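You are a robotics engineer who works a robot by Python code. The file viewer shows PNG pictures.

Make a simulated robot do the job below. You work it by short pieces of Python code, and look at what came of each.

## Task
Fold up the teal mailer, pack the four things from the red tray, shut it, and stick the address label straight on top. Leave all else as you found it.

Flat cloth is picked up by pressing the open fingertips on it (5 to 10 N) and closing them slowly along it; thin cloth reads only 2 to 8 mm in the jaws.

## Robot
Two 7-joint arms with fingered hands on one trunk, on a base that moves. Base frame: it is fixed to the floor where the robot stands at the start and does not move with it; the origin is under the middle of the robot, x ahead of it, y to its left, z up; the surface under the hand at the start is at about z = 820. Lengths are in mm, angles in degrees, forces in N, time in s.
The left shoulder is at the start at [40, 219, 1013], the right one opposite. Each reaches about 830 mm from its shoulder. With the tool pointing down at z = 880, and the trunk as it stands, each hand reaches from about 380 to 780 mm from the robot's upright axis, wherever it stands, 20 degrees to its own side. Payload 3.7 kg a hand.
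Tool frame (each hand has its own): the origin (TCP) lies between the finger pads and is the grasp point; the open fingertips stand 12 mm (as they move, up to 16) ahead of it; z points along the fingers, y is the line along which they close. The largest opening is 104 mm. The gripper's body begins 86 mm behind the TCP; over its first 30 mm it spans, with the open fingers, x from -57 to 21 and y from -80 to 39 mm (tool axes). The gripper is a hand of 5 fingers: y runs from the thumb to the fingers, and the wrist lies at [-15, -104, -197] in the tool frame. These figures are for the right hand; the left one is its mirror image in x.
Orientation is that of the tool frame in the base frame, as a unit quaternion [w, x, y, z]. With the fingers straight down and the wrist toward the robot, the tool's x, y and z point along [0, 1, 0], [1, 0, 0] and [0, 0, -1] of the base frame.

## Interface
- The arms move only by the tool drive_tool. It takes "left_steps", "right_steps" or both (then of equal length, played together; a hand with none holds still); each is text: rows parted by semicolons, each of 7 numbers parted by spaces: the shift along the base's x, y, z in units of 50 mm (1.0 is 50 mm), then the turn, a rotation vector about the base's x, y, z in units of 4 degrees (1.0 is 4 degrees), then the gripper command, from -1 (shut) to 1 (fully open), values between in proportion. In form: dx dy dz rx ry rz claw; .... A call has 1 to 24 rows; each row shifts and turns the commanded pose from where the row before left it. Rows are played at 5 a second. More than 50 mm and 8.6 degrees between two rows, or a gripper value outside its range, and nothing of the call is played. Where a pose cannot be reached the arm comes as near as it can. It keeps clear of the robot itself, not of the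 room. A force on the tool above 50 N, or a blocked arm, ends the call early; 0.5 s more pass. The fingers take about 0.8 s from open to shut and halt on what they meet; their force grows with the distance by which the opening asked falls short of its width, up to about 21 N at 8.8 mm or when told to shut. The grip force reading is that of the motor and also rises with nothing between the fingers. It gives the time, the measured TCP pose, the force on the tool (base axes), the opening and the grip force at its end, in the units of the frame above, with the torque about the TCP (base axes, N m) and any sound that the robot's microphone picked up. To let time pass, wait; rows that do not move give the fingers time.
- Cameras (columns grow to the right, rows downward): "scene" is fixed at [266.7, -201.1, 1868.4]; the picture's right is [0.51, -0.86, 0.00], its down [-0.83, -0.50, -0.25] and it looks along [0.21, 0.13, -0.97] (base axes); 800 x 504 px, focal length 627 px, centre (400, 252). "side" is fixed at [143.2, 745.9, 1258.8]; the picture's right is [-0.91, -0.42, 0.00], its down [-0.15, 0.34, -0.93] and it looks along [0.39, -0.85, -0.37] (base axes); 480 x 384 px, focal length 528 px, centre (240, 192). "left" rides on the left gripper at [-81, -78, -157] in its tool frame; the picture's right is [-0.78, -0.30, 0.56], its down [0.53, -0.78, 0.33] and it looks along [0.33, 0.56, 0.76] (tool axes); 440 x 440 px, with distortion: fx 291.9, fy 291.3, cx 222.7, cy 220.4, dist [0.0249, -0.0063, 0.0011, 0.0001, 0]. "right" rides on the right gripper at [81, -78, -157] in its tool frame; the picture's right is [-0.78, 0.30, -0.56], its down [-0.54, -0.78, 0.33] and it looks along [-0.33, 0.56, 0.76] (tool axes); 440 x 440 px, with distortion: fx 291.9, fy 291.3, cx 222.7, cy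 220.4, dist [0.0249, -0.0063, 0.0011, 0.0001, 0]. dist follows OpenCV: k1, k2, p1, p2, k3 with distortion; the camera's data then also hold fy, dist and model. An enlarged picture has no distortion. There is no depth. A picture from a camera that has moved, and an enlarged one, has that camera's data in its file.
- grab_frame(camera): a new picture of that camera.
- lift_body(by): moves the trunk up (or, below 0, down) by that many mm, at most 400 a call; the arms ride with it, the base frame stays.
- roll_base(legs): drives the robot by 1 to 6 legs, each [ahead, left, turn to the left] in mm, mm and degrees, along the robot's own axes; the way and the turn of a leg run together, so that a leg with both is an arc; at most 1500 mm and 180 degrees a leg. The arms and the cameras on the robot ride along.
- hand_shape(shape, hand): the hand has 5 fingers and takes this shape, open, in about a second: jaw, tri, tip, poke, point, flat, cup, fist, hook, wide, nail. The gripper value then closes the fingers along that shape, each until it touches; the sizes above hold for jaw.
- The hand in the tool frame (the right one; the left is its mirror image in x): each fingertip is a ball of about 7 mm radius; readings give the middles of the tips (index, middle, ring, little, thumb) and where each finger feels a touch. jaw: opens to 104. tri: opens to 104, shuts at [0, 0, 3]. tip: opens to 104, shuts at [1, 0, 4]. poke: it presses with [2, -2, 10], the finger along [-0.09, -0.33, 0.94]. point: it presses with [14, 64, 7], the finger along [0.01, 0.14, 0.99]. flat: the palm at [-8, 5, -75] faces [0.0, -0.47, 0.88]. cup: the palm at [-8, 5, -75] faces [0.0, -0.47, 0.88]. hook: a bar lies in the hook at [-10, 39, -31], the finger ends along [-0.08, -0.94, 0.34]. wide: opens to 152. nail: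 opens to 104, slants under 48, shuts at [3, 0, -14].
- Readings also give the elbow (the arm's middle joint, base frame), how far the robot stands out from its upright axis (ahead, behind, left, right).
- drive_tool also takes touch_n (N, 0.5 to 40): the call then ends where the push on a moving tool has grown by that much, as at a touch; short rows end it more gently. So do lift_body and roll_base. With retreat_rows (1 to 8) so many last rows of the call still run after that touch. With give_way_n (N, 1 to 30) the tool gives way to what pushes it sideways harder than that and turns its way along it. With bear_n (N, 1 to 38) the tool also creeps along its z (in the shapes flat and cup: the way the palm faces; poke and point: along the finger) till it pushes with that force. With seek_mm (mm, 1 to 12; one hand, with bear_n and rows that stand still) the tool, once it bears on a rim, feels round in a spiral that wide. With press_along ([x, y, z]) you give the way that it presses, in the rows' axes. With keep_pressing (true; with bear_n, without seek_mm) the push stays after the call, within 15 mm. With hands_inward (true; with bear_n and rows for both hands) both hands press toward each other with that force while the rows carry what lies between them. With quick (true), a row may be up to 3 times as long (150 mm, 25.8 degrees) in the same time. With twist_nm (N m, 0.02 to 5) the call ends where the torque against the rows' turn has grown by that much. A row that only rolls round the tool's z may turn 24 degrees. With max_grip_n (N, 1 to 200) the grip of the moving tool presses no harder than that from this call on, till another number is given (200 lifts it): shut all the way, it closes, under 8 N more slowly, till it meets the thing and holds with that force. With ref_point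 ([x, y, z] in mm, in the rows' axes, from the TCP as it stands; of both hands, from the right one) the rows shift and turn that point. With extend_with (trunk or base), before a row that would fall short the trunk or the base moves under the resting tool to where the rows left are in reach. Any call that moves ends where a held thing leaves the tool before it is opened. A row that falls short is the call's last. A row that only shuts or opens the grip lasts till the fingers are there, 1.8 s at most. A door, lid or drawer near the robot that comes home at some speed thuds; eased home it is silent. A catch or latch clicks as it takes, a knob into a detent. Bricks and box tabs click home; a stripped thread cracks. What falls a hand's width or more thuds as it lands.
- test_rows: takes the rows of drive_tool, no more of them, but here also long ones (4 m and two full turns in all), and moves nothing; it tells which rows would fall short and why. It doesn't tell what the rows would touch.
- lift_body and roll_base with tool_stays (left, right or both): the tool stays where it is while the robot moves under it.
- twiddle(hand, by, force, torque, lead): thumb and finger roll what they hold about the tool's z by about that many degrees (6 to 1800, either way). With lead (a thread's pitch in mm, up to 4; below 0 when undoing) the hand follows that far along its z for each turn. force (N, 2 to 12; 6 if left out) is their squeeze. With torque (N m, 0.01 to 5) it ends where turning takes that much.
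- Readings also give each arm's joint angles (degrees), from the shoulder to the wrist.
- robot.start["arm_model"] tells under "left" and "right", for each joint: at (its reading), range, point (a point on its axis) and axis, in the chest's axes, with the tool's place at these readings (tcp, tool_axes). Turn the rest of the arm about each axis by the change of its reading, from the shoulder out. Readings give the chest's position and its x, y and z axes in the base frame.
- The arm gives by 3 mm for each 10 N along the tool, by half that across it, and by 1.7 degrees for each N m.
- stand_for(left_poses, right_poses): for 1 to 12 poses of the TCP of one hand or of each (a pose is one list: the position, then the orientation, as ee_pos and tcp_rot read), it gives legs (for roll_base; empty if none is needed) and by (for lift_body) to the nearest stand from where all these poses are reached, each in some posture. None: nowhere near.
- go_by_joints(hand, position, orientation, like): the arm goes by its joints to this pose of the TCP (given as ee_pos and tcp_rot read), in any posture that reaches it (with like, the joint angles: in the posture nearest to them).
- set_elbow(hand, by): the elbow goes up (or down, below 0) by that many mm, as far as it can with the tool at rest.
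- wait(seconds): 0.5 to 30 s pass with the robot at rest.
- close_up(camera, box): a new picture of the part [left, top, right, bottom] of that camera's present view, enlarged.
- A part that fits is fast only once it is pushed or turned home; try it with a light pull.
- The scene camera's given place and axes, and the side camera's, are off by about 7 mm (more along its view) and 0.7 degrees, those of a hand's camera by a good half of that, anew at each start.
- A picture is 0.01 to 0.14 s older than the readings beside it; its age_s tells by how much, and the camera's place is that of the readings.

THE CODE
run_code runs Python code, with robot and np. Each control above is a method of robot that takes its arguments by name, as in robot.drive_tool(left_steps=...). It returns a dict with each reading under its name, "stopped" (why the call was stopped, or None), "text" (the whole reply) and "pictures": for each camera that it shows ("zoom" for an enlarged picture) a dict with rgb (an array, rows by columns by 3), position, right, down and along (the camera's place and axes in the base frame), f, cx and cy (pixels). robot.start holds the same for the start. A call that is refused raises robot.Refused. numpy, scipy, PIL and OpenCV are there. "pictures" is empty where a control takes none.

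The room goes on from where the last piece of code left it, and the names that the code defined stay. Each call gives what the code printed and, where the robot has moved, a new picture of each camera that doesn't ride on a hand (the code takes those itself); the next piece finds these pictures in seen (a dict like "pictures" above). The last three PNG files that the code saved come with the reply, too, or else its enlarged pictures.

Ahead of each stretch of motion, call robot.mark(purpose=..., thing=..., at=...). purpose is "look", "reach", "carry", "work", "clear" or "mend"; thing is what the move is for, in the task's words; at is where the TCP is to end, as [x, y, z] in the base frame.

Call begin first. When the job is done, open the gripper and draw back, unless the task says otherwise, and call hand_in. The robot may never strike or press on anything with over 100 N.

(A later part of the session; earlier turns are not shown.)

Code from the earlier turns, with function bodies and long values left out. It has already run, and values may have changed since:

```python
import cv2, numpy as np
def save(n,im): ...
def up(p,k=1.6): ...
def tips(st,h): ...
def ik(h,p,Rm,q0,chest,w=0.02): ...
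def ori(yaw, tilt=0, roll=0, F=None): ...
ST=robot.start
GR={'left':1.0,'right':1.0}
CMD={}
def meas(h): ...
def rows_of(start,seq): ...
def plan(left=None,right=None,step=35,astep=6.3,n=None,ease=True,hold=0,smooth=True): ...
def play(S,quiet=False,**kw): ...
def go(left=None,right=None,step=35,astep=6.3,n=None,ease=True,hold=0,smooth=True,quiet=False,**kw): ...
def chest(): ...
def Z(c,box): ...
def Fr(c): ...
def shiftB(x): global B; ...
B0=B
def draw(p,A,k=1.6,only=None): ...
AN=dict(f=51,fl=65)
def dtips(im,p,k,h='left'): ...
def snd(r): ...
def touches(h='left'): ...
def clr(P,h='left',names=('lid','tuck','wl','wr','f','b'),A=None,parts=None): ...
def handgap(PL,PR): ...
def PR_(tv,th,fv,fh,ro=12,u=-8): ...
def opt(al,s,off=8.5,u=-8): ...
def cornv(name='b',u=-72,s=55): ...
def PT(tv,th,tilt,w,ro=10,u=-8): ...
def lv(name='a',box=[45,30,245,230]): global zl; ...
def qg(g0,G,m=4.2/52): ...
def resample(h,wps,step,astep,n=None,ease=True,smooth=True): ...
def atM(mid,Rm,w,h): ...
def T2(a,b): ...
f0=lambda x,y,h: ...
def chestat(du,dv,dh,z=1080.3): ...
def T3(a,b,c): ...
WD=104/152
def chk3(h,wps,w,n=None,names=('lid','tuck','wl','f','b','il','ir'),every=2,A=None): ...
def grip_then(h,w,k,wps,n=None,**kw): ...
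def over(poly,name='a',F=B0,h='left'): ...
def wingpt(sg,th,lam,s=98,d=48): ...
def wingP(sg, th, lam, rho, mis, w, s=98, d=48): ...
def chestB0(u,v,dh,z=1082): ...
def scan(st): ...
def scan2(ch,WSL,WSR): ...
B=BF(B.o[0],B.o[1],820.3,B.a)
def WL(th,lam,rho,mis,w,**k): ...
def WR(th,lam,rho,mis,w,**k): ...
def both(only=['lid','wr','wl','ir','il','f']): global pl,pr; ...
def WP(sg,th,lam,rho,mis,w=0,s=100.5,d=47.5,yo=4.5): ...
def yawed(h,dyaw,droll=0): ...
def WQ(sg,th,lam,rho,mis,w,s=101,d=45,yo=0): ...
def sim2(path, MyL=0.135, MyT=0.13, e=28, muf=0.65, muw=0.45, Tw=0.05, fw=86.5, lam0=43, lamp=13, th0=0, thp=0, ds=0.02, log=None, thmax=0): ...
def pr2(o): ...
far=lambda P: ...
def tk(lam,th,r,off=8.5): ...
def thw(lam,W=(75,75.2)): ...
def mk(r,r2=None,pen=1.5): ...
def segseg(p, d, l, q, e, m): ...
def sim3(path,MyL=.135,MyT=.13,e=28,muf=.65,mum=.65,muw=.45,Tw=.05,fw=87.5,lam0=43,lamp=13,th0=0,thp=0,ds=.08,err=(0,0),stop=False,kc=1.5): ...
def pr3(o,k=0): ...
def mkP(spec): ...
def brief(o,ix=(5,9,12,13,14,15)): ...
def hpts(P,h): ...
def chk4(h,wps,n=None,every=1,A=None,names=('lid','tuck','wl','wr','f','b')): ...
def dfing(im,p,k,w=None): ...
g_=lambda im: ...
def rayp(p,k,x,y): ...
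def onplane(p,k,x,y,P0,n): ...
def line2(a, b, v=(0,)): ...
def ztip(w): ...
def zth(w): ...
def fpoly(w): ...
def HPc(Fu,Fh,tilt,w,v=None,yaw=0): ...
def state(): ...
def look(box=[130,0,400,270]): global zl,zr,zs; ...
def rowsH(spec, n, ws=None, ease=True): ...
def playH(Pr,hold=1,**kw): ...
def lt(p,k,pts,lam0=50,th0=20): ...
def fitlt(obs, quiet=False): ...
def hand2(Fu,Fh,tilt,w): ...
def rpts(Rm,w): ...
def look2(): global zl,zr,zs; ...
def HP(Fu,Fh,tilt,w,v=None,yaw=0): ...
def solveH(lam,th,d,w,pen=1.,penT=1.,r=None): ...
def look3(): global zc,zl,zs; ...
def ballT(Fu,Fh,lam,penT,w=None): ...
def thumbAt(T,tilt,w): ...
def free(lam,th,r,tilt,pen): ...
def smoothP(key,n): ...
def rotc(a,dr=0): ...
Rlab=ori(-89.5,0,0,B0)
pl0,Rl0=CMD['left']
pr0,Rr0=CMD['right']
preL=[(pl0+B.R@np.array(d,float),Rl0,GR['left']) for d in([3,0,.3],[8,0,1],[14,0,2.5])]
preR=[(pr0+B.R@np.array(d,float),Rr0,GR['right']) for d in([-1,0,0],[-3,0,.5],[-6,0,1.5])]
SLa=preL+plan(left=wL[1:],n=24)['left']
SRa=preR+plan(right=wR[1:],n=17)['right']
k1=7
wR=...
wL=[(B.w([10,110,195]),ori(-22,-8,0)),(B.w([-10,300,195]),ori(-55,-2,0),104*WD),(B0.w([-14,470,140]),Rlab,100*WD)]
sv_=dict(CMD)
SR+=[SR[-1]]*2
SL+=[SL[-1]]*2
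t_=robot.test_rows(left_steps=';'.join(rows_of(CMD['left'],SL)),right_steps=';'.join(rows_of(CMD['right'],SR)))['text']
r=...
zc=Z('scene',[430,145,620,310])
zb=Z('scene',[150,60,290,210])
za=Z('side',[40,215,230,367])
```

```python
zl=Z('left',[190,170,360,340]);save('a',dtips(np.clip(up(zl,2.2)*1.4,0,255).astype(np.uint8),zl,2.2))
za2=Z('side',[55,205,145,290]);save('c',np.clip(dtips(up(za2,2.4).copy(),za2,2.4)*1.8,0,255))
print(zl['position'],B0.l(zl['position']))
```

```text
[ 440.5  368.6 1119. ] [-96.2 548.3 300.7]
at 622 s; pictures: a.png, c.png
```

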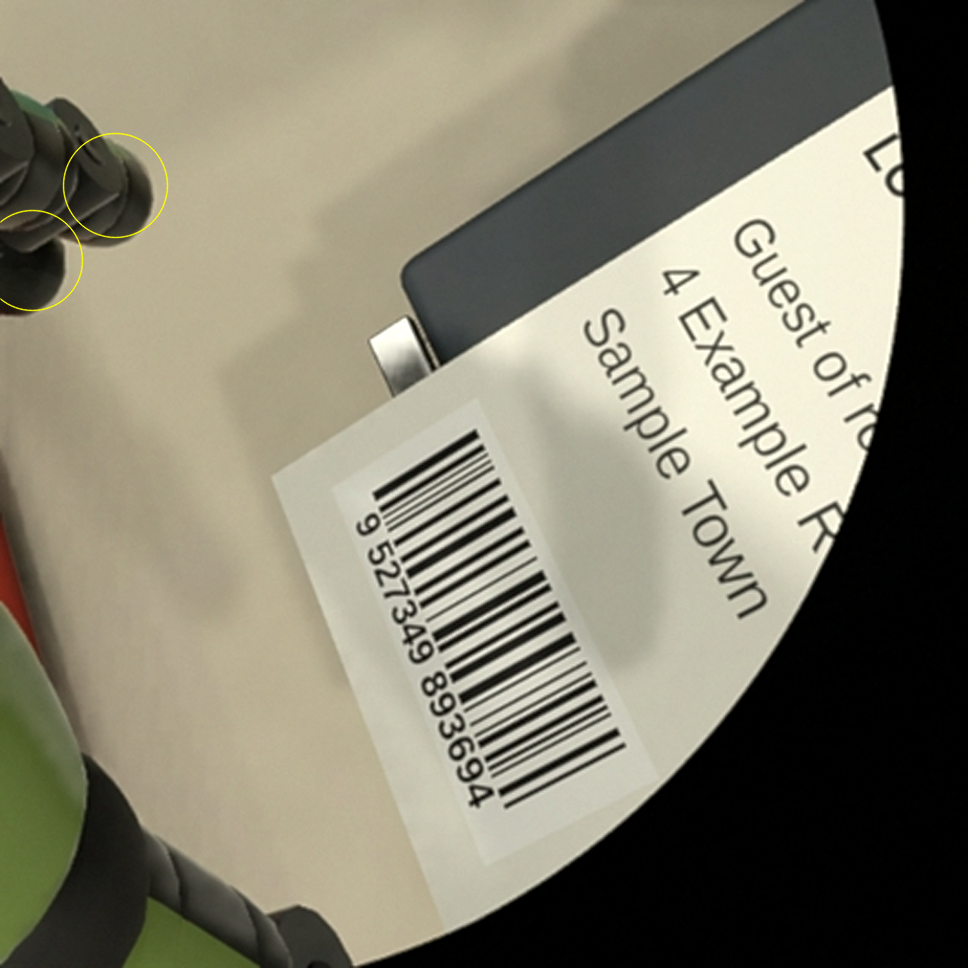

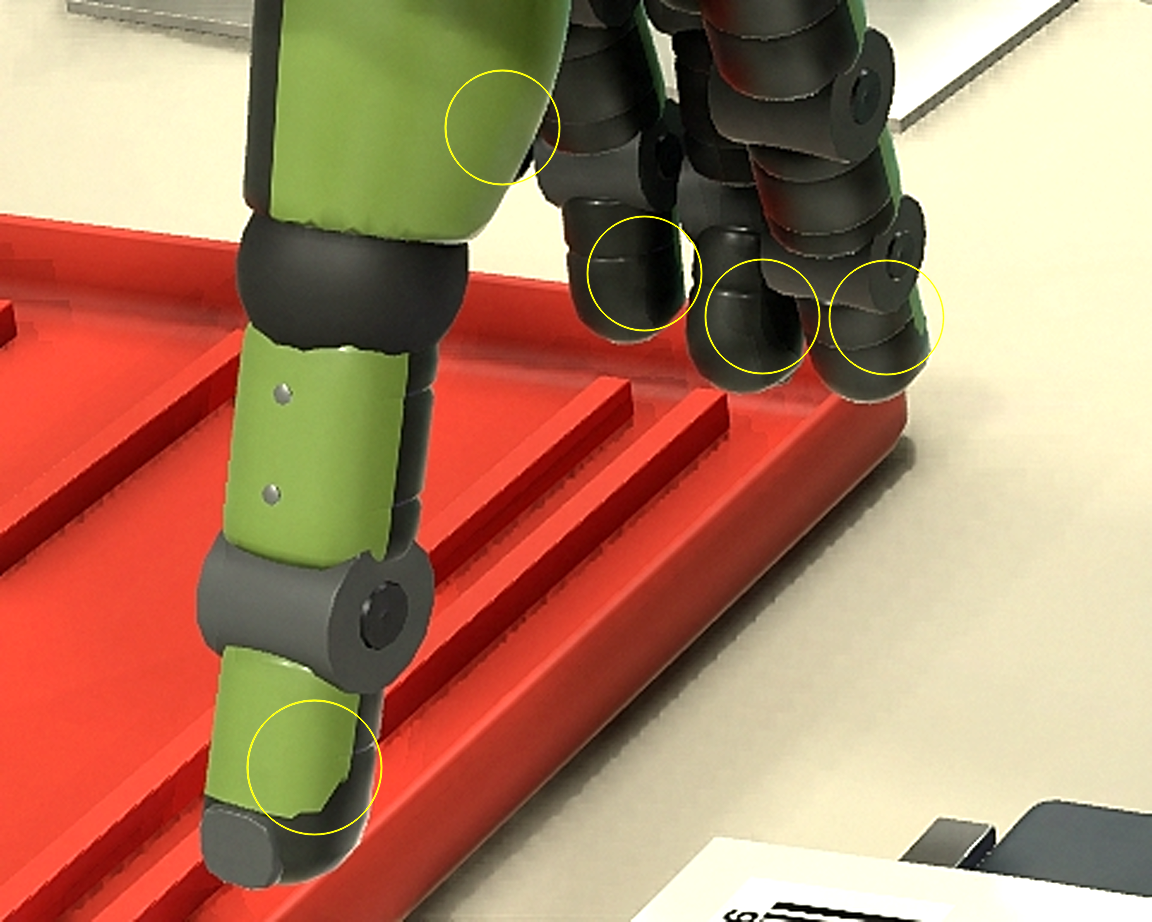

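```python
def tri3(obs):
    A_=np.zeros((3,3));b_=np.zeros(3);R_=[rayp(*o) for o in obs]
    for o,d in R_: M=np.eye(3)-np.outer(d,d);A_+=M;b_+=M@o
    X=np.linalg.solve(A_,b_);return B0.l(X).round(1),[round(float(np.linalg.norm(np.cross(X-o,d))),1) for o,d in R_]
sc=za['f']/za2['f'];ox,oy=17*sc,-24*sc;print(sc)
S_=lambda x,y:(za,2.4,x+ox,y+oy);C_=lambda x,y:(zb,1.8,x+2,y+1);L_=lambda x,y:(zl,2.2,x+10,y-9)
print('far right',tri3([S_(442,407),L_(272,477)]),tri3([S_(442,407),L_(272,477),C_(871,333)]))
print('far left',tri3([S_(250,603),C_(629,241)]))
print('near left',tri3([S_(779,691),C_(443,585)]))
print('near right',tri3([S_(929,479),C_(690,682)]))
print('bar far right',tri3([S_(568,397),L_(369,338),C_(872,424)]),'bar far left',tri3([S_(328,656),C_(553,299)]))
print('bar near right',tri3([S_(597,401),L_(406,317)]))
for h_ in(76,78,80): print(h_,[B0.l(onplane(*L_(x,y),B0.w([0,0,h_]),np.array([0,0,1.]))).round(1)[:2].tolist() for x,y in((272,477),(442,928),(890,87),(369,338),(395,396))])
```

```text
0.5592295749234191
far right (array([ -1.9, 428.9,  76.7]), [0.2, 0.2]) (array([ -2.9, 430.6,  78.6]), [0.6, 0.7, 0.6])
far left (array([ -3.3, 507.6,  77.2]), [0.1, 0.1])
near left (array([-117.5,  506.6,   78.7]), [0.2, 0.2])
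near right (array([-117.2,  430.2,   79.4]), [0.8, 0.8])
bar far right (array([-27.3, 418.3,  78.2]), [0.7, 0.9, 0.4]) bar far left (array([-27.9, 519.1,  77.3]), [0.1, 0.1])
bar near right (array([-33.4, 416.6,  76.3]), [0.0, 0.0])
76 [[-1.8, 428.5], [-1.6, 501.9], [-110.8, 426.5], [-26.2, 416.1], [-26.3, 427.5]]
78 [[-2.6, 429.5], [-2.5, 502.3], [-110.7, 427.5], [-26.8, 417.2], [-26.9, 428.6]]
80 [[-3.5, 430.6], [-3.3, 502.7], [-110.5, 428.6], [-27.5, 418.4], [-27.5, 429.7]]
at 622 s; pictures: none, as the robot has not moved
```

```python
errL=meas('left')[0]-CMD['left'][0];print(errL@B0.R)
tg=B0.w([-13.2,468.7,93])-errL
wL=[(tg,Rlab,90*WD)]
wR=[(B.w([30,-30,108]),ori(87,2,3)),(B.w([-5,-65,128]),ori(82,8,3)),(B.w([-42,-95,130]),ori(76,12,3))]
chk4('right',wR,n=8,every=3,names=('lid',))
q,e_,pts=ik('left',B0.w([-13.2,468.7,78]),Rlab,np.array(ST['left_joint angles']),chest());print(q.round(0),e_,B0.l(pts[3]),B0.l(pts[5]))
robot.mark(purpose='reach',thing="the address label",at=(tg+errL).tolist())
r=go(left=wL,right=wR,n=8,hold=1);print(B0.l(tips(ST,'left')).round(1),B0.l(meas('left')[0]))
def lookL():
    global zl,za,zb
    zl=Z('left',[150,150,350,350]);save('a',dtips(np.clip(up(zl,2.2)*1.3,0,255).astype(np.uint8),zl,2.2))
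    za=Z('side',[55,245,185,349]);save('c',np.clip(dtips(up(za,2.4).copy(),za,2.4)*1.3,0,255))
    zb=Z('scene',[160,70,280,190]);save('b',np.clip(dtips(up(zb,1.8).copy(),zb,1.8)*1.3,0,255))
lookL()
```

```text
[-1.1  0.6  2.6]
0 [ 32. -27. 101.] 26 [(11, 'fing', 'lid'), (12, 'thumb', 'lid')] (158, 'lid') 452 elb [-192. -342.  218.] [78, 30, -62, 70, 105, -87, -52] e0
3 [  5. -56. 126.] 26 [(35, 'thumb', 'lid'), (38, 'fing', 'lid')] (188, 'lid') 485 elb [-224. -387.  213.] [75, 40, -57, 80, 109, -84, -47] e0
6 [-32. -87. 130.] 26 [(38, 'thumb', 'lid'), (44, 'fing', 'lid')] (210, 'lid') 521 elb [-275. -434.  205.] [69, 52, -53, 93, 113, -78, -43] e0
7 [-42. -95. 130.] 26 [(39, 'thumb', 'lid'), (44, 'fing', 'lid')] (216, 'lid') 531 elb [-290. -445.  204.] [68, 55, -52, 96, 114, -76, -42] e0
[  72.   63.  -55.   58.  111. -102.  -89.] 0.0023483214716180515 [-283.4  518.9  227.1] [  1.  573.3 275.4]
t 624.4 stopped None {}
  left tcp [ 10.8 542.   87.6] err [-0.7  1.3 -0.8] F [1.  0.6 0.4] w 88.6 gf 0.1 elbow [-260.  604.  232.] q [  74.   63.  -56.   58.  112. -103.  -88.]
    tips [[3.8, 490.2, 84.2], [20.8, 489.8, 83.9], [36.2, 488.6, 87.5], [51.7, 490.0, 103.4], [12.0, 595.0, 84.2]]
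  right tcp [-41.9 -95.6 129.5] err [ 0.1 -0.6 -0.5] F [-0.2  0.8  0.6] w 26.6 gf 0.1 elbow [-303. -364.  202.] q [ 68.  55. -52.  96. 114. -76. -42.]
    tips [[-42.3, -74.2, 129.7], [-26.1, -77.5, 128.7], [-10.2, -82.2, 132.6], [5.5, -86.5, 143.5], [-47.1, -115.2, 122.7]]
[[-17.8 417.3  86.2]
 [ -0.8 417.6  85.9]
 [ 14.6 417.   89.5]
 [ 30.1 419.  105.4]
 [-13.6 522.4  86.2]] [-12.8 469.3  89.6]
at 624 s; pictures: scene, side, a.png, c.png, b.png
```

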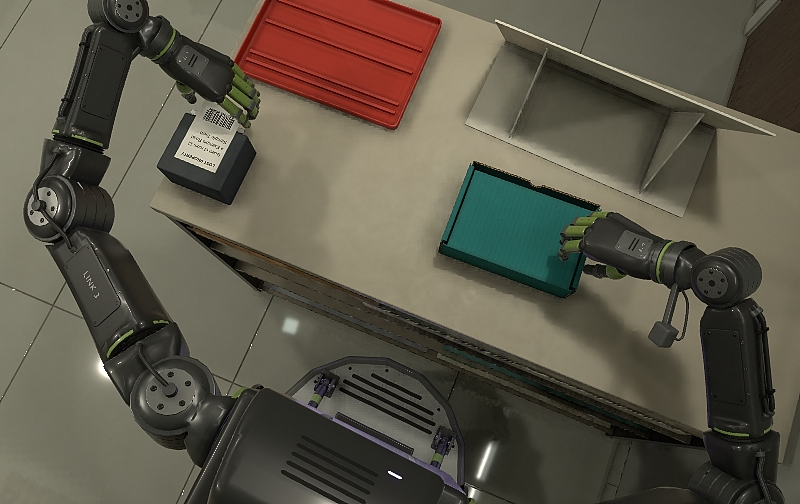

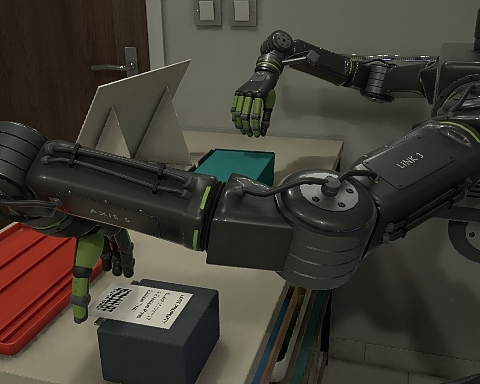

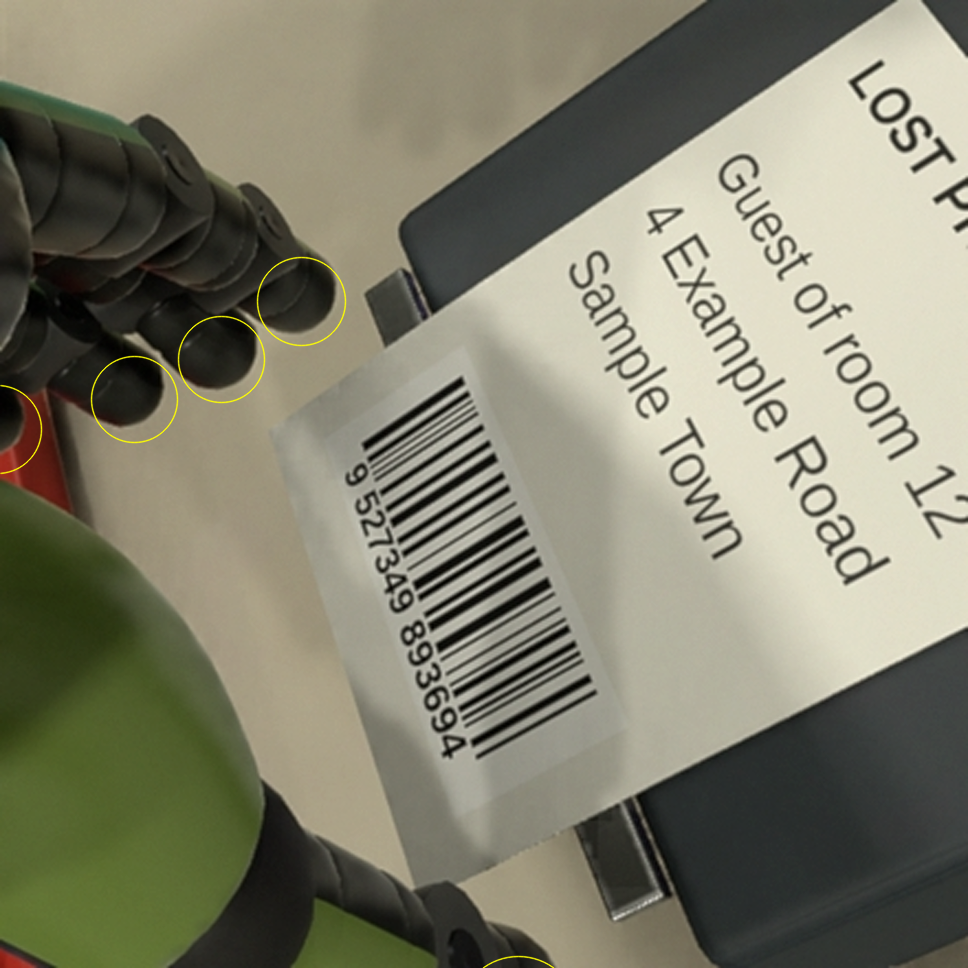

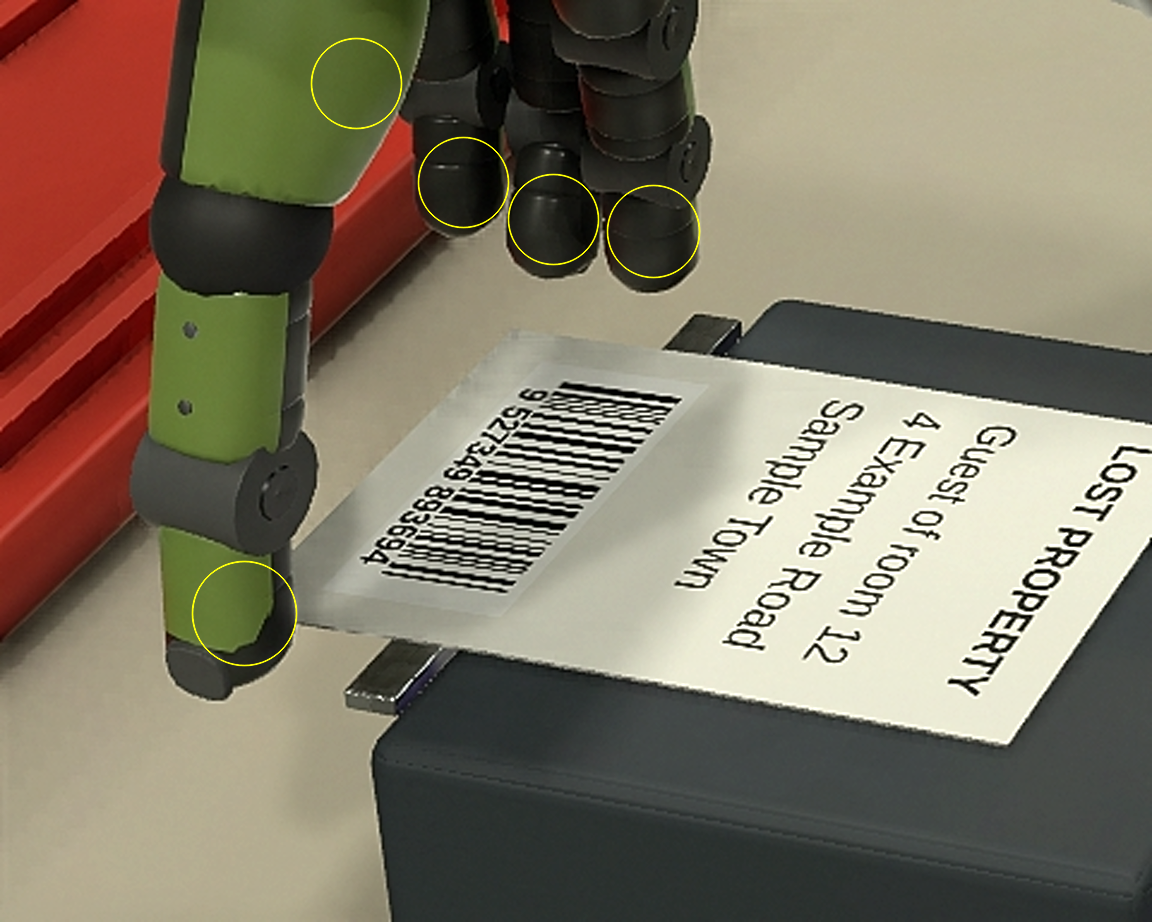

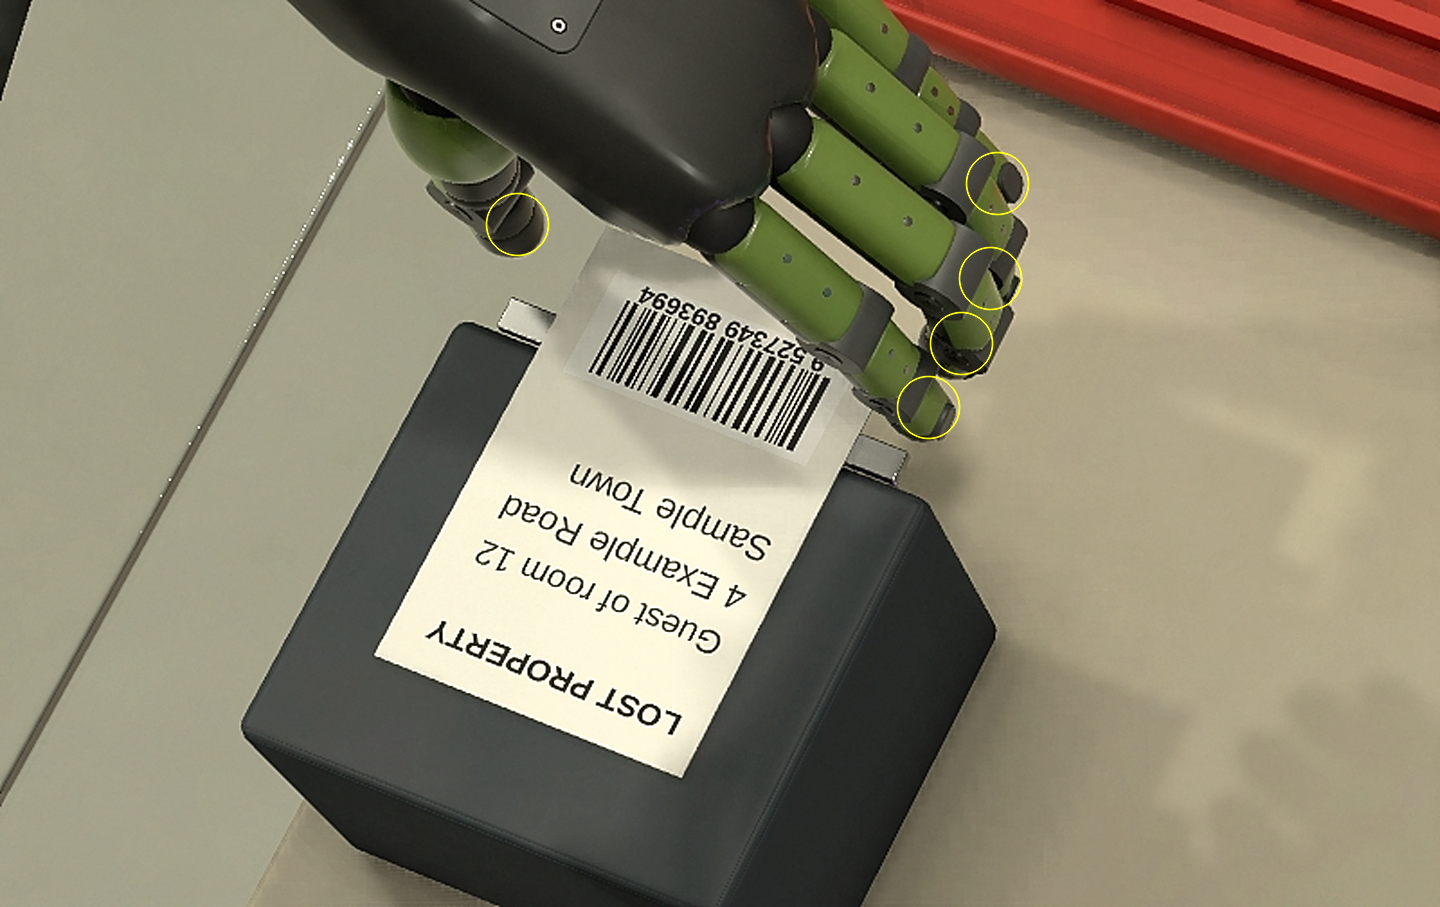

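```python
S_=lambda x,y:(za,2.4,x,y);C_=lambda x,y:(zb,1.8,x,y);L_=lambda x,y:(zl,2.2,x,y)
for nm,o in(('index',[L_(297,295),S_(652,247)]),('index3',[L_(297,295),S_(652,247),C_(926,408)]),('middle',[L_(217,350),S_(552,233)]),('thumb',[S_(232,645),C_(513,226)]),('lab FR',[L_(271,430),S_(513,330)]),('bar FR',[L_(365,292),S_(695,315)]),('bar FR3',[L_(365,292),S_(695,315),C_(908,452)]),('bar FL',[S_(345,693),C_(511,297)]),('bar FL L',[S_(345,693),L_(613,917)]),('lab NL',[S_(1007,744),C_(374,655)])): print(nm,tri3(o))
for h_ in(74,76): print(h_,[B0.l(onplane(*C_(x,y),B0.w([0,0,h_]),np.array([0,0,1.]))).round(1)[:2].tolist() for x,y in((607,228),(374,655),(682,778))])
```

```text
index (array([-13.7, 410.5,  79.2]), [0.4, 0.4])
index3 (array([-17.9, 417.5,  85.4]), [1.8, 1.5, 0.5])
middle (array([  4.2, 409.5,  78.2]), [0.4, 0.4])
thumb (array([-13.2, 524.9,  82.7]), [0.2, 0.2])
lab FR (array([  4.6, 422.5,  68.2]), [0.5, 0.5])
bar FR (array([-20. , 409.6,  67.8]), [0.9, 0.9])
bar FR3 (array([-25.9, 419.7,  77.1]), [2.9, 2.4, 1.0])
bar FL (array([-26.7, 521.1,  75.3]), [0.0, 0.0])
bar FL L (array([-22.2, 514.2,  69.7]), [0.3, 0.3])
lab NL (array([-116.6,  508.4,   76.6]), [0.0, 0.0])
74 [[-2.5, 509.5], [-116.0, 509.7], [-115.3, 433.4]]
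76 [[-3.2, 508.5], [-116.4, 508.7], [-115.8, 432.5]]
at 624 s; pictures: none, as the robot has not moved
```

```python
tg=CMD['left'][0]+B0.R@np.array([1.0,-0.6,-11.3])
robot.mark(purpose='reach',thing="the address label",at=tg.tolist())
r=go(left=[(tg,Rlab)],n=3,hold=2);print(B0.l(tips(ST,'left')).round(1),B0.l(meas('left')[0]))
lookL()
```

```text
t 625.5 stopped None {'left_mean force': [0.11, 0.21, -0.11], 'right_mean force': [0.04, -0.2, -0.05]}
  left tcp [ 10.7 540.   77.7] err [-1.8  0.   0.6] F [ 0.5 -0.7  0.8] w 88.6 gf 0.0 elbow [-263.  602.  226.] q [  72.   63.  -56.   58.  112. -102.  -88.]
    tips [[3.5, 488.3, 74.4], [20.5, 487.8, 74.1], [35.9, 486.6, 77.7], [51.5, 488.1, 93.6], [12.0, 593.1, 74.2]]
[[-17.9 415.4  76.4]
 [ -0.9 415.6  76.1]
 [ 14.5 415.   79.7]
 [ 30.  417.1  95.6]
 [-13.6 520.5  76.2]] [-12.9 467.4  79.7]
at 626 s; pictures: scene, side, a.png, c.png, b.png
```

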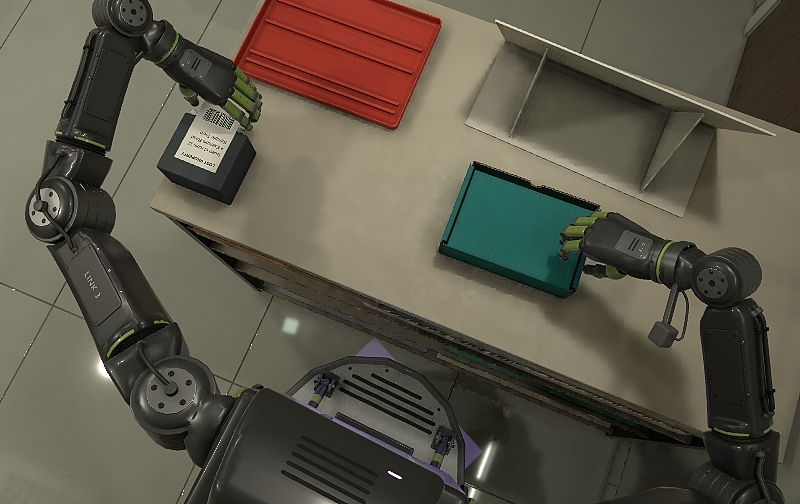

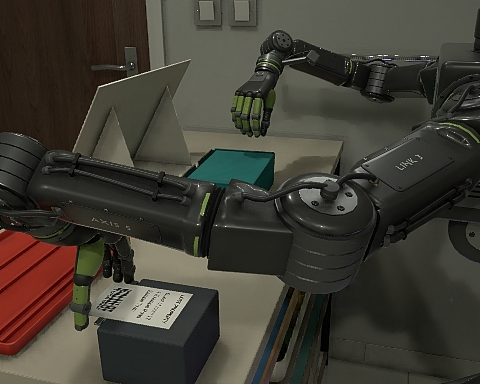

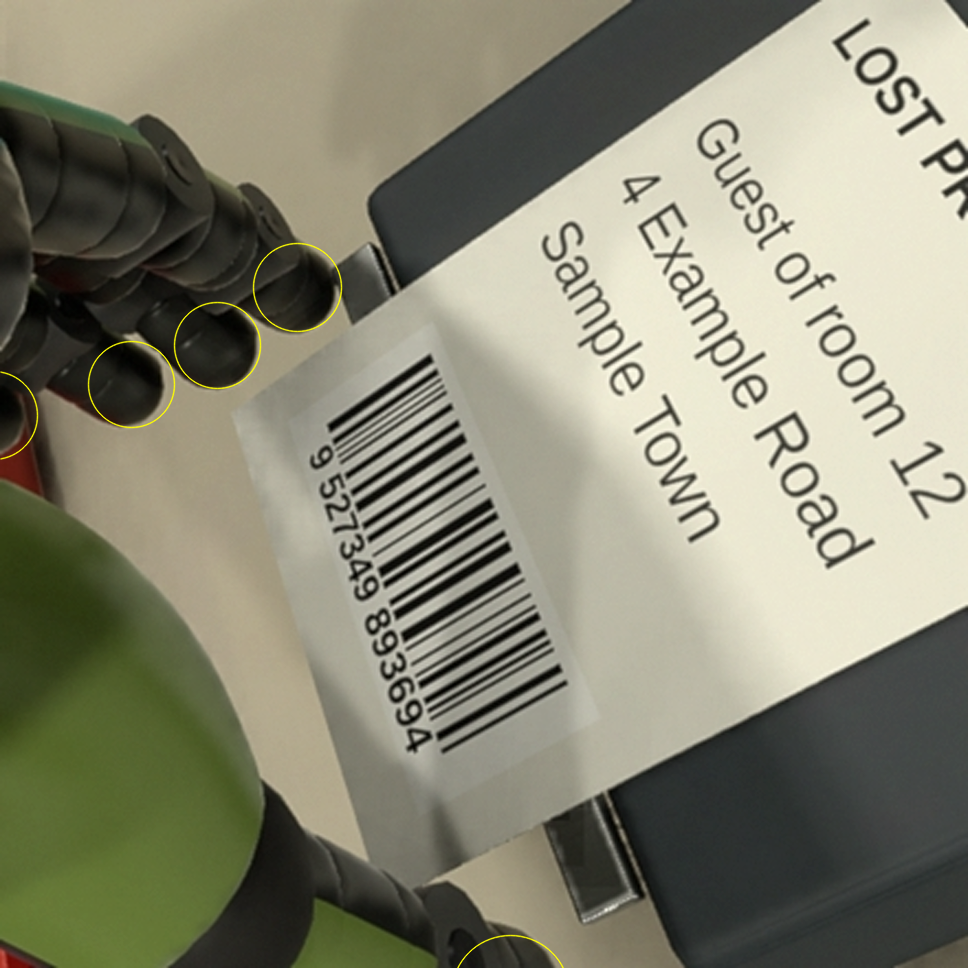

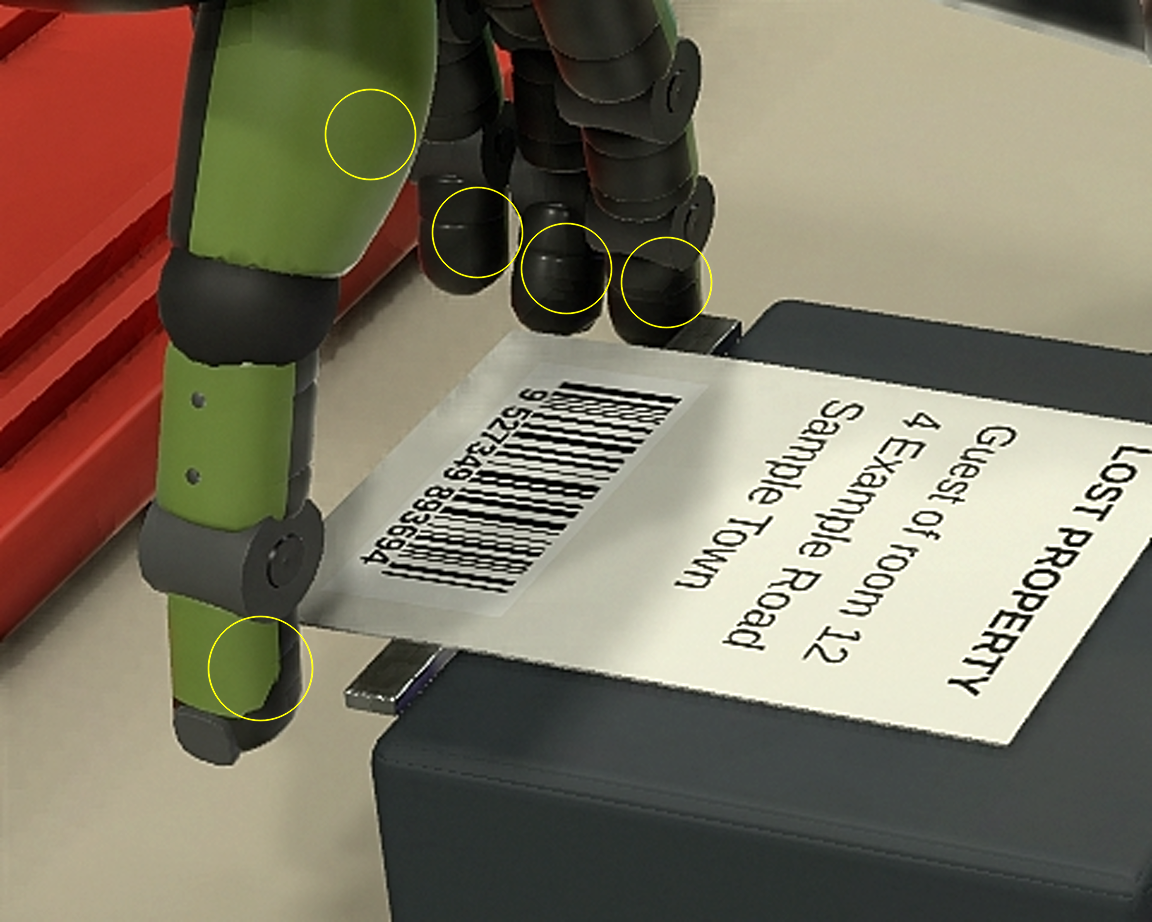

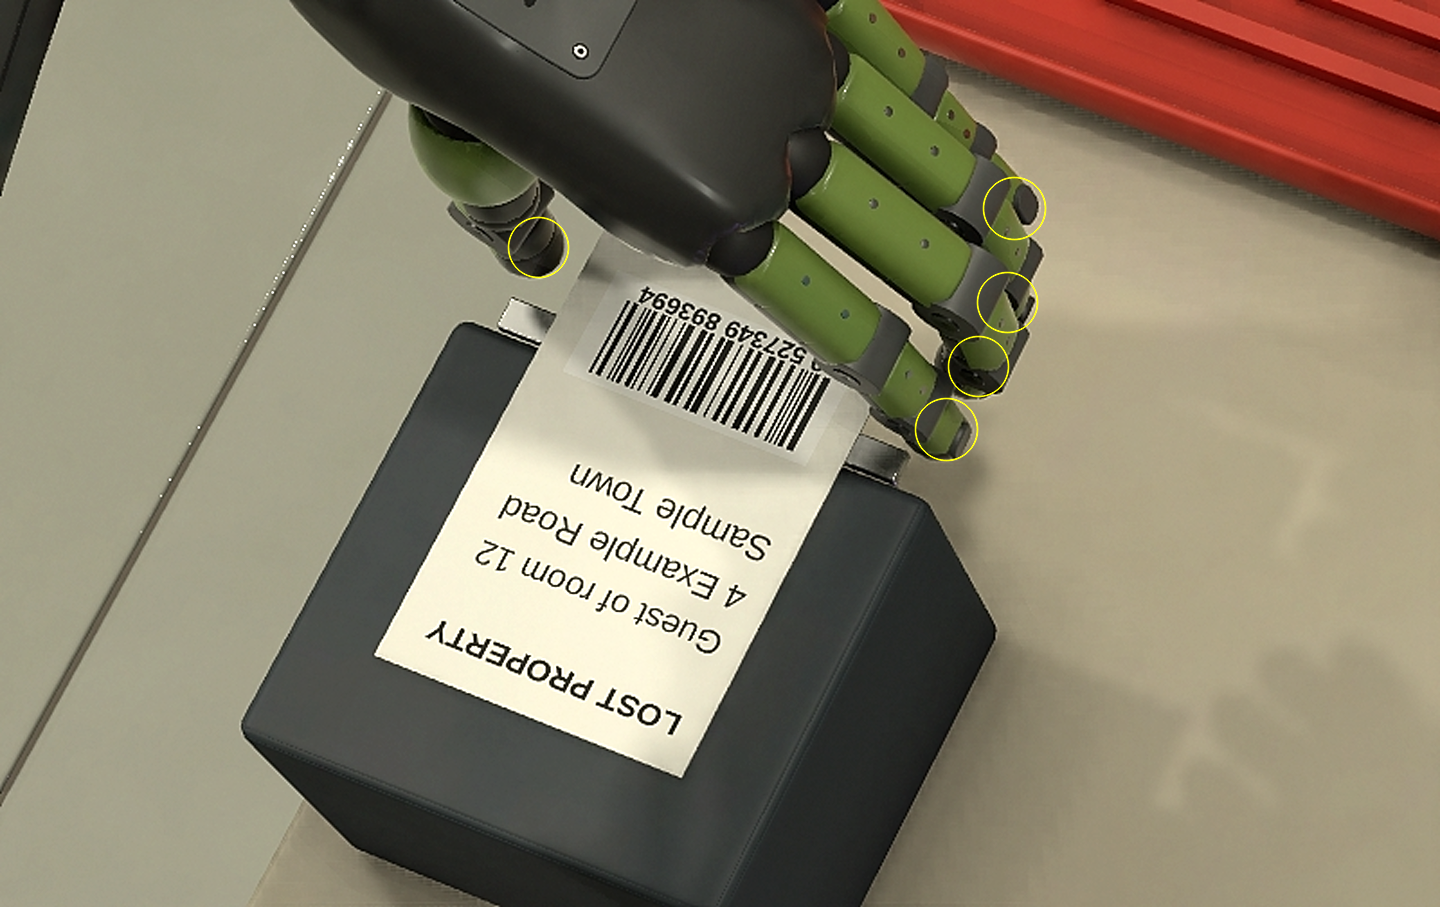

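```python
for nm,o in(('index',[S_(655,298),C_(944,428)]),('thumb',[S_(243,703),C_(534,247)]),('bar FR',[S_(695,315),C_(908,452)]),('bar FL',[S_(345,693),C_(511,297)]),('lab NL',[S_(1007,744),C_(374,655)]),('9 digit',[S_(533,396),C_(818,362)]),('4 digit',[S_(375,556),C_(644,295)])): print(nm,tri3(o))
print(B0.l(onplane(*C_(855,437),B0.w([0,0,76]),np.array([0,0,1.]))),B0.l(onplane(*C_(570,292),B0.w([0,0,76]),np.array([0,0,1.]))))
```

```text
index (array([-16.9, 416.9,  74.2]), [0.2, 0.2])
thumb (array([-12.6, 523.5,  72.5]), [0.2, 0.2])
bar FR (array([-25.9, 421.3,  75.3]), [0.0, 0.0])
bar FL (array([-26.7, 521.1,  75.3]), [0.0, 0.0])
lab NL (array([-116.6,  508.4,   76.6]), [0.0, 0.0])
9 digit (array([-14.3, 449.5,  75.9]), [0.1, 0.1])
4 digit (array([-14.7, 493.1,  76.3]), [0.2, 0.2])
[-27.5 433.6  76. ] [-20.7 508.9  76. ]
at 626 s; pictures: none, as the robot has not moved
```

```python
tg=CMD['left'][0]+B0.R@np.array([-1.0,1.0,0]);g72=71/76-1
robot.mark(purpose='work',thing="grip the address label",at=tg.tolist())
r=play({'left':[(tg,Rlab,GR['left'])]+[(tg,Rlab,g72)]*3},max_grip_n=4);print(ST['left_fingertips'],B0.l(tips(ST,'left')).round(1).tolist());snd(r)
lookL()
```

```text
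t 627.2 stopped None {'left_mean force': [-0.24, 1.97, 0.12], 'left_touch': [None, None, None, None, [0.5, -35.5, 0.0]], 'right_mean force': [0.04, 0.02, -0.19]}
  left tcp [  9.3 542.   75.1] err [-2.2  0.9 -2. ] F [0.2 2.1 0.3] w 69.9 gf 1.6 elbow [-261.  602.  229.] q [  72.   63.  -56.   58.  112. -102.  -88.]
    tips [[1.5, 501.8, 71.5], [19.1, 498.5, 71.5], [35.3, 502.0, 74.7], [50.3, 500.8, 86.8], [10.0, 583.6, 72.2]]
[[-6.7, 40.4, 3.7], [10.9, 43.2, 3.6], [27.0, 39.3, 0.4], [42.0, 40.2, -11.8], [-0.3, -41.6, 2.8]] [[-20.5, 428.8, 73.5], [-2.8, 426.3, 73.5], [13.2, 430.4, 76.7], [28.3, 429.7, 88.8], [-15.2, 510.9, 74.2]]
sound: []
at 627 s; pictures: scene, side, a.png, c.png, b.png
```

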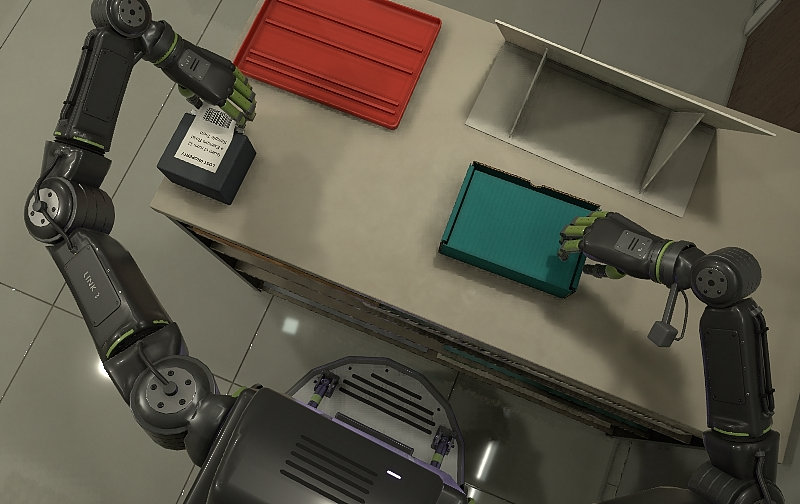

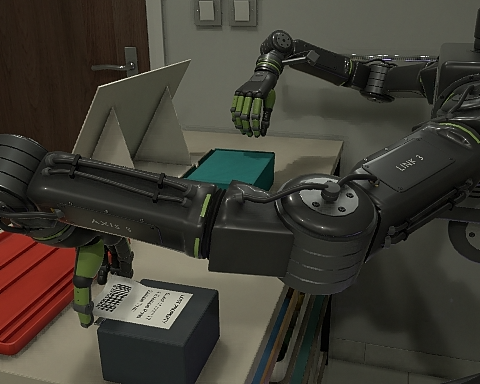

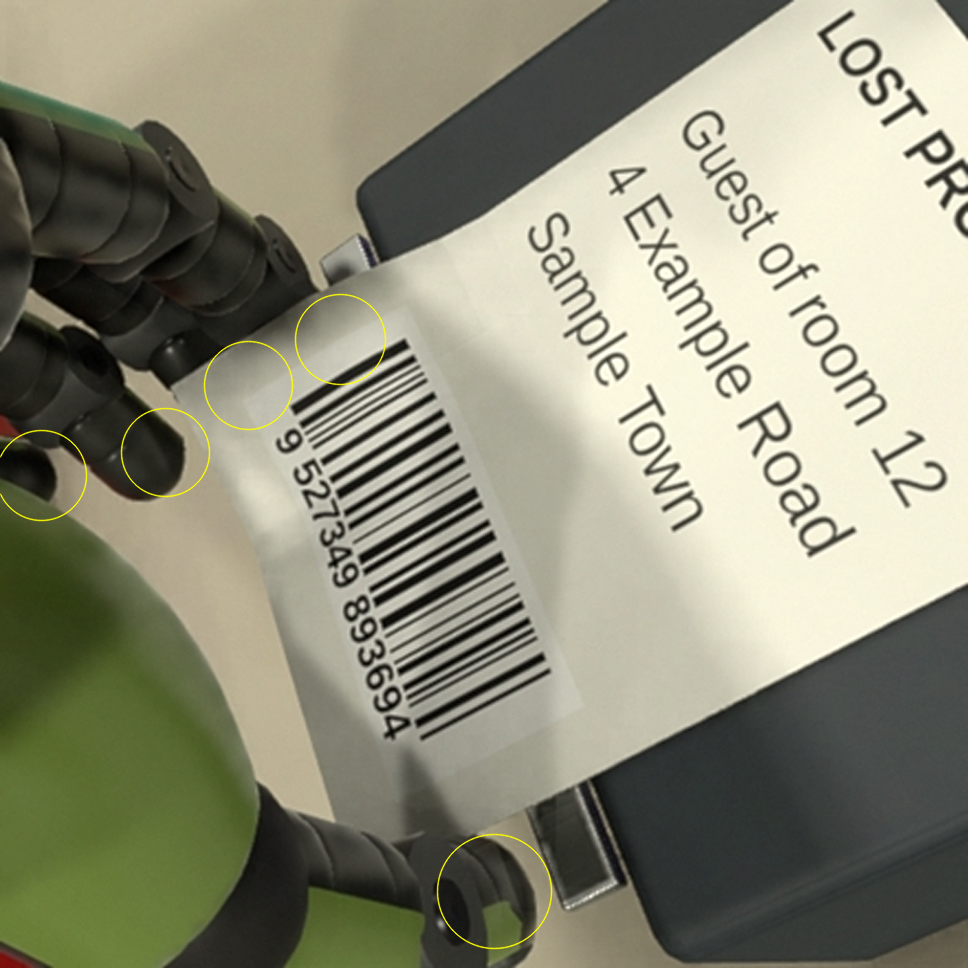

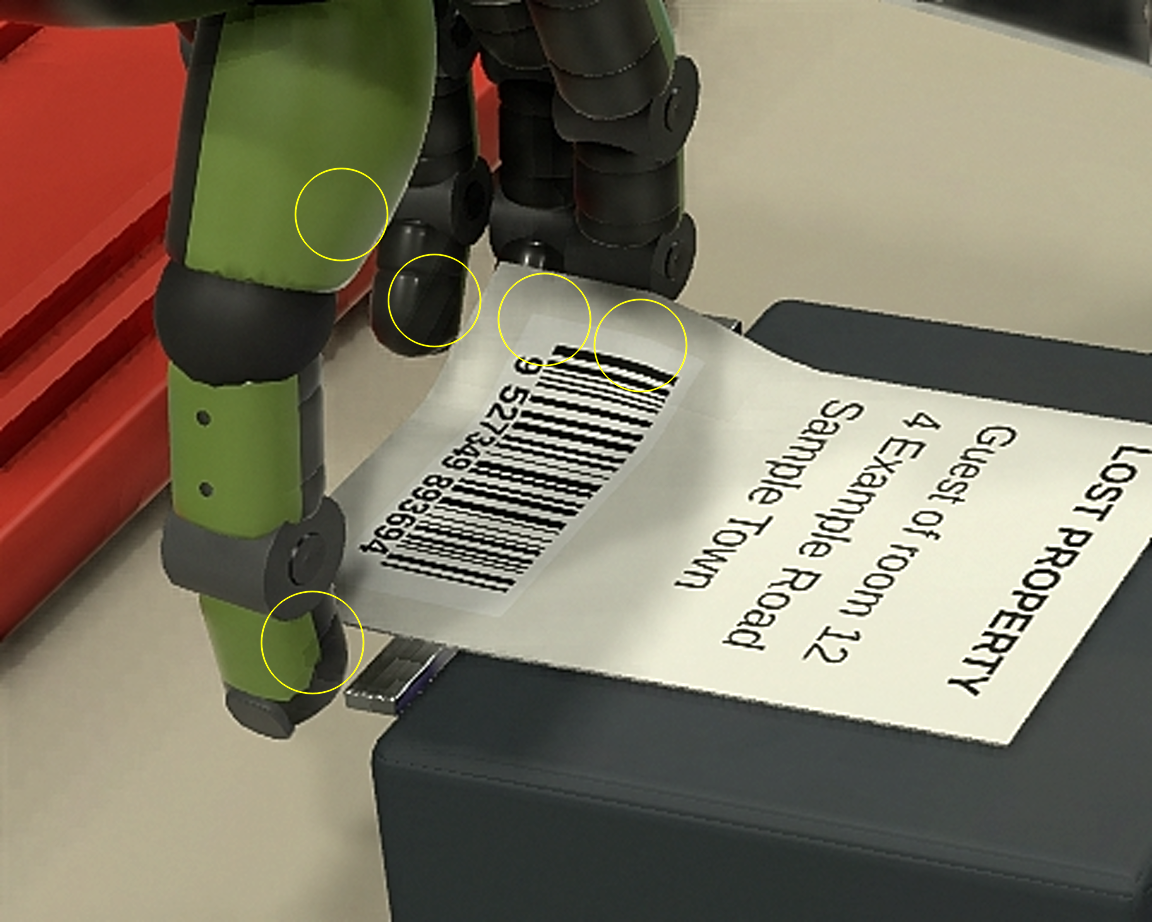

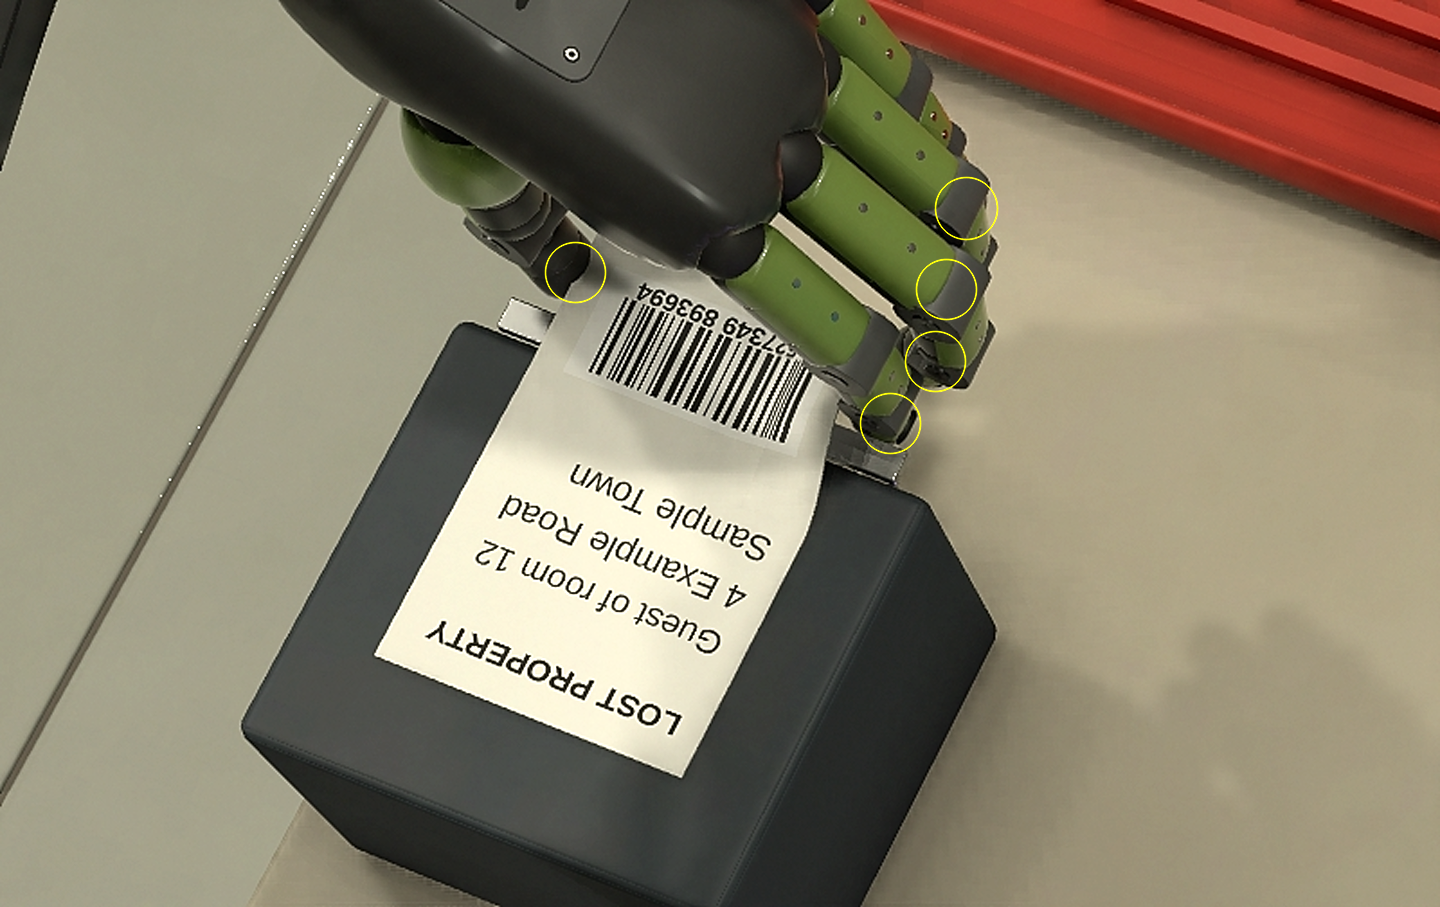

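```python
co,cR=chest();q0=np.array(ST['left_joint angles']);print(B0.l(co))
def iktry(p,Rm,dz,qs):
    best=None
    for q in qs:
        q1,e_,pts=ik('left',p,Rm,np.array(q,float),(co+[0,0,dz],cR))
        if best is None or e_<best[1]-.5: best=(q1,e_,pts)
    return best
seeds=[[90,20,-76,72,67,-97,73],[85,45,-70,70,80,-100,30],[100,40,-40,70,40,-100,40],[110,30,-20,60,20,-100,40]]
for dz in(0,70,130):
  for yaw,tilt in((0,-25),(0,-35),(0,-45),(-15,-35)):
    a=iktry(B0.w([-12,468,80]),ori(yaw,tilt,0,B0),dz,seeds);b=iktry(B.w([42,0,100]),ori(yaw,tilt,0),dz,seeds)
    print(dz,yaw,tilt,a[0].round(0).astype(int).tolist(),'e%.0f'%a[1],B0.l(a[2][3]).round(0),'|',b[0].round(0).astype(int).tolist(),'e%.0f'%b[1],B.l(b[2][3]).round(0))
```

```text
[-497.    31.7  266.4]
0 0 -25 [82, 69, -72, 82, 83, -88, 14] e0 [-308.  533.  255.] | [90, -7, -76, 50, 71, -95, 60] e0 [-127.  257.  271.]
0 0 -35 [83, 62, -72, 70, 83, -98, 10] e0 [-272.  512.  253.] | [92, -15, -73, 29, 74, -98, 47] e0 [-141.  215.  279.]
0 0 -45 [85, 54, -74, 57, 81, -106, 4] e0 [-237.  485.  254.] | [95, -21, -87, 11, 94, -98, 37] e15 [-157.  184.  291.]
0 -15 -35 [83, 61, -72, 71, 83, -98, -4] e0 [-269.  510.  253.] | [93, -19, -72, 20, 74, -96, 28] e0 [-152.  193.  285.]
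70 0 -25 [75, 70, -76, 82, 82, -78, 14] e0 [-312.  534.  308.] | [84, -6, -79, 52, 67, -89, 61] e0 [-127.  262.  303.]
70 0 -35 [76, 62, -75, 70, 82, -89, 10] e0 [-276.  513.  301.] | [84, -14, -76, 31, 72, -92, 48] e0 [-140.  221.  310.]
70 0 -45 [77, 54, -75, 56, 82, -98, 4] e0 [-240.  484.  297.] | [88, -21, -87, 11, 91, -92, 37] e13 [-156.  184.  324.]
70 -15 -35 [76, 61, -75, 71, 83, -89, -4] e0 [-273.  511.  301.] | [85, -18, -75, 24, 72, -91, 30] e0 [-148.  202.  315.]
130 0 -25 [69, 68, -79, 79, 81, -69, 14] e0 [-309.  530.  352.] | [78, -7, -82, 50, 65, -83, 61] e0 [-132.  259.  332.]
130 0 -35 [70, 60, -76, 68, 82, -81, 9] e0 [-274.  508.  341.] | [79, -15, -77, 27, 70, -86, 46] e0 [-147.  212.  341.]
130 0 -45 [71, 51, -75, 53, 81, -91, 3] e0 [-237.  477.  333.] | [82, -21, -87, 11, 88, -86, 36] e17 [-159.  184.  354.]
130 -15 -35 [70, 60, -76, 68, 82, -81, -5] e0 [-271.  506.  340.] | [80, -20, -76, 17, 70, -84, 27] e0 [-158.  187.  349.]
at 627 s; pictures: none, as the robot has not moved
```

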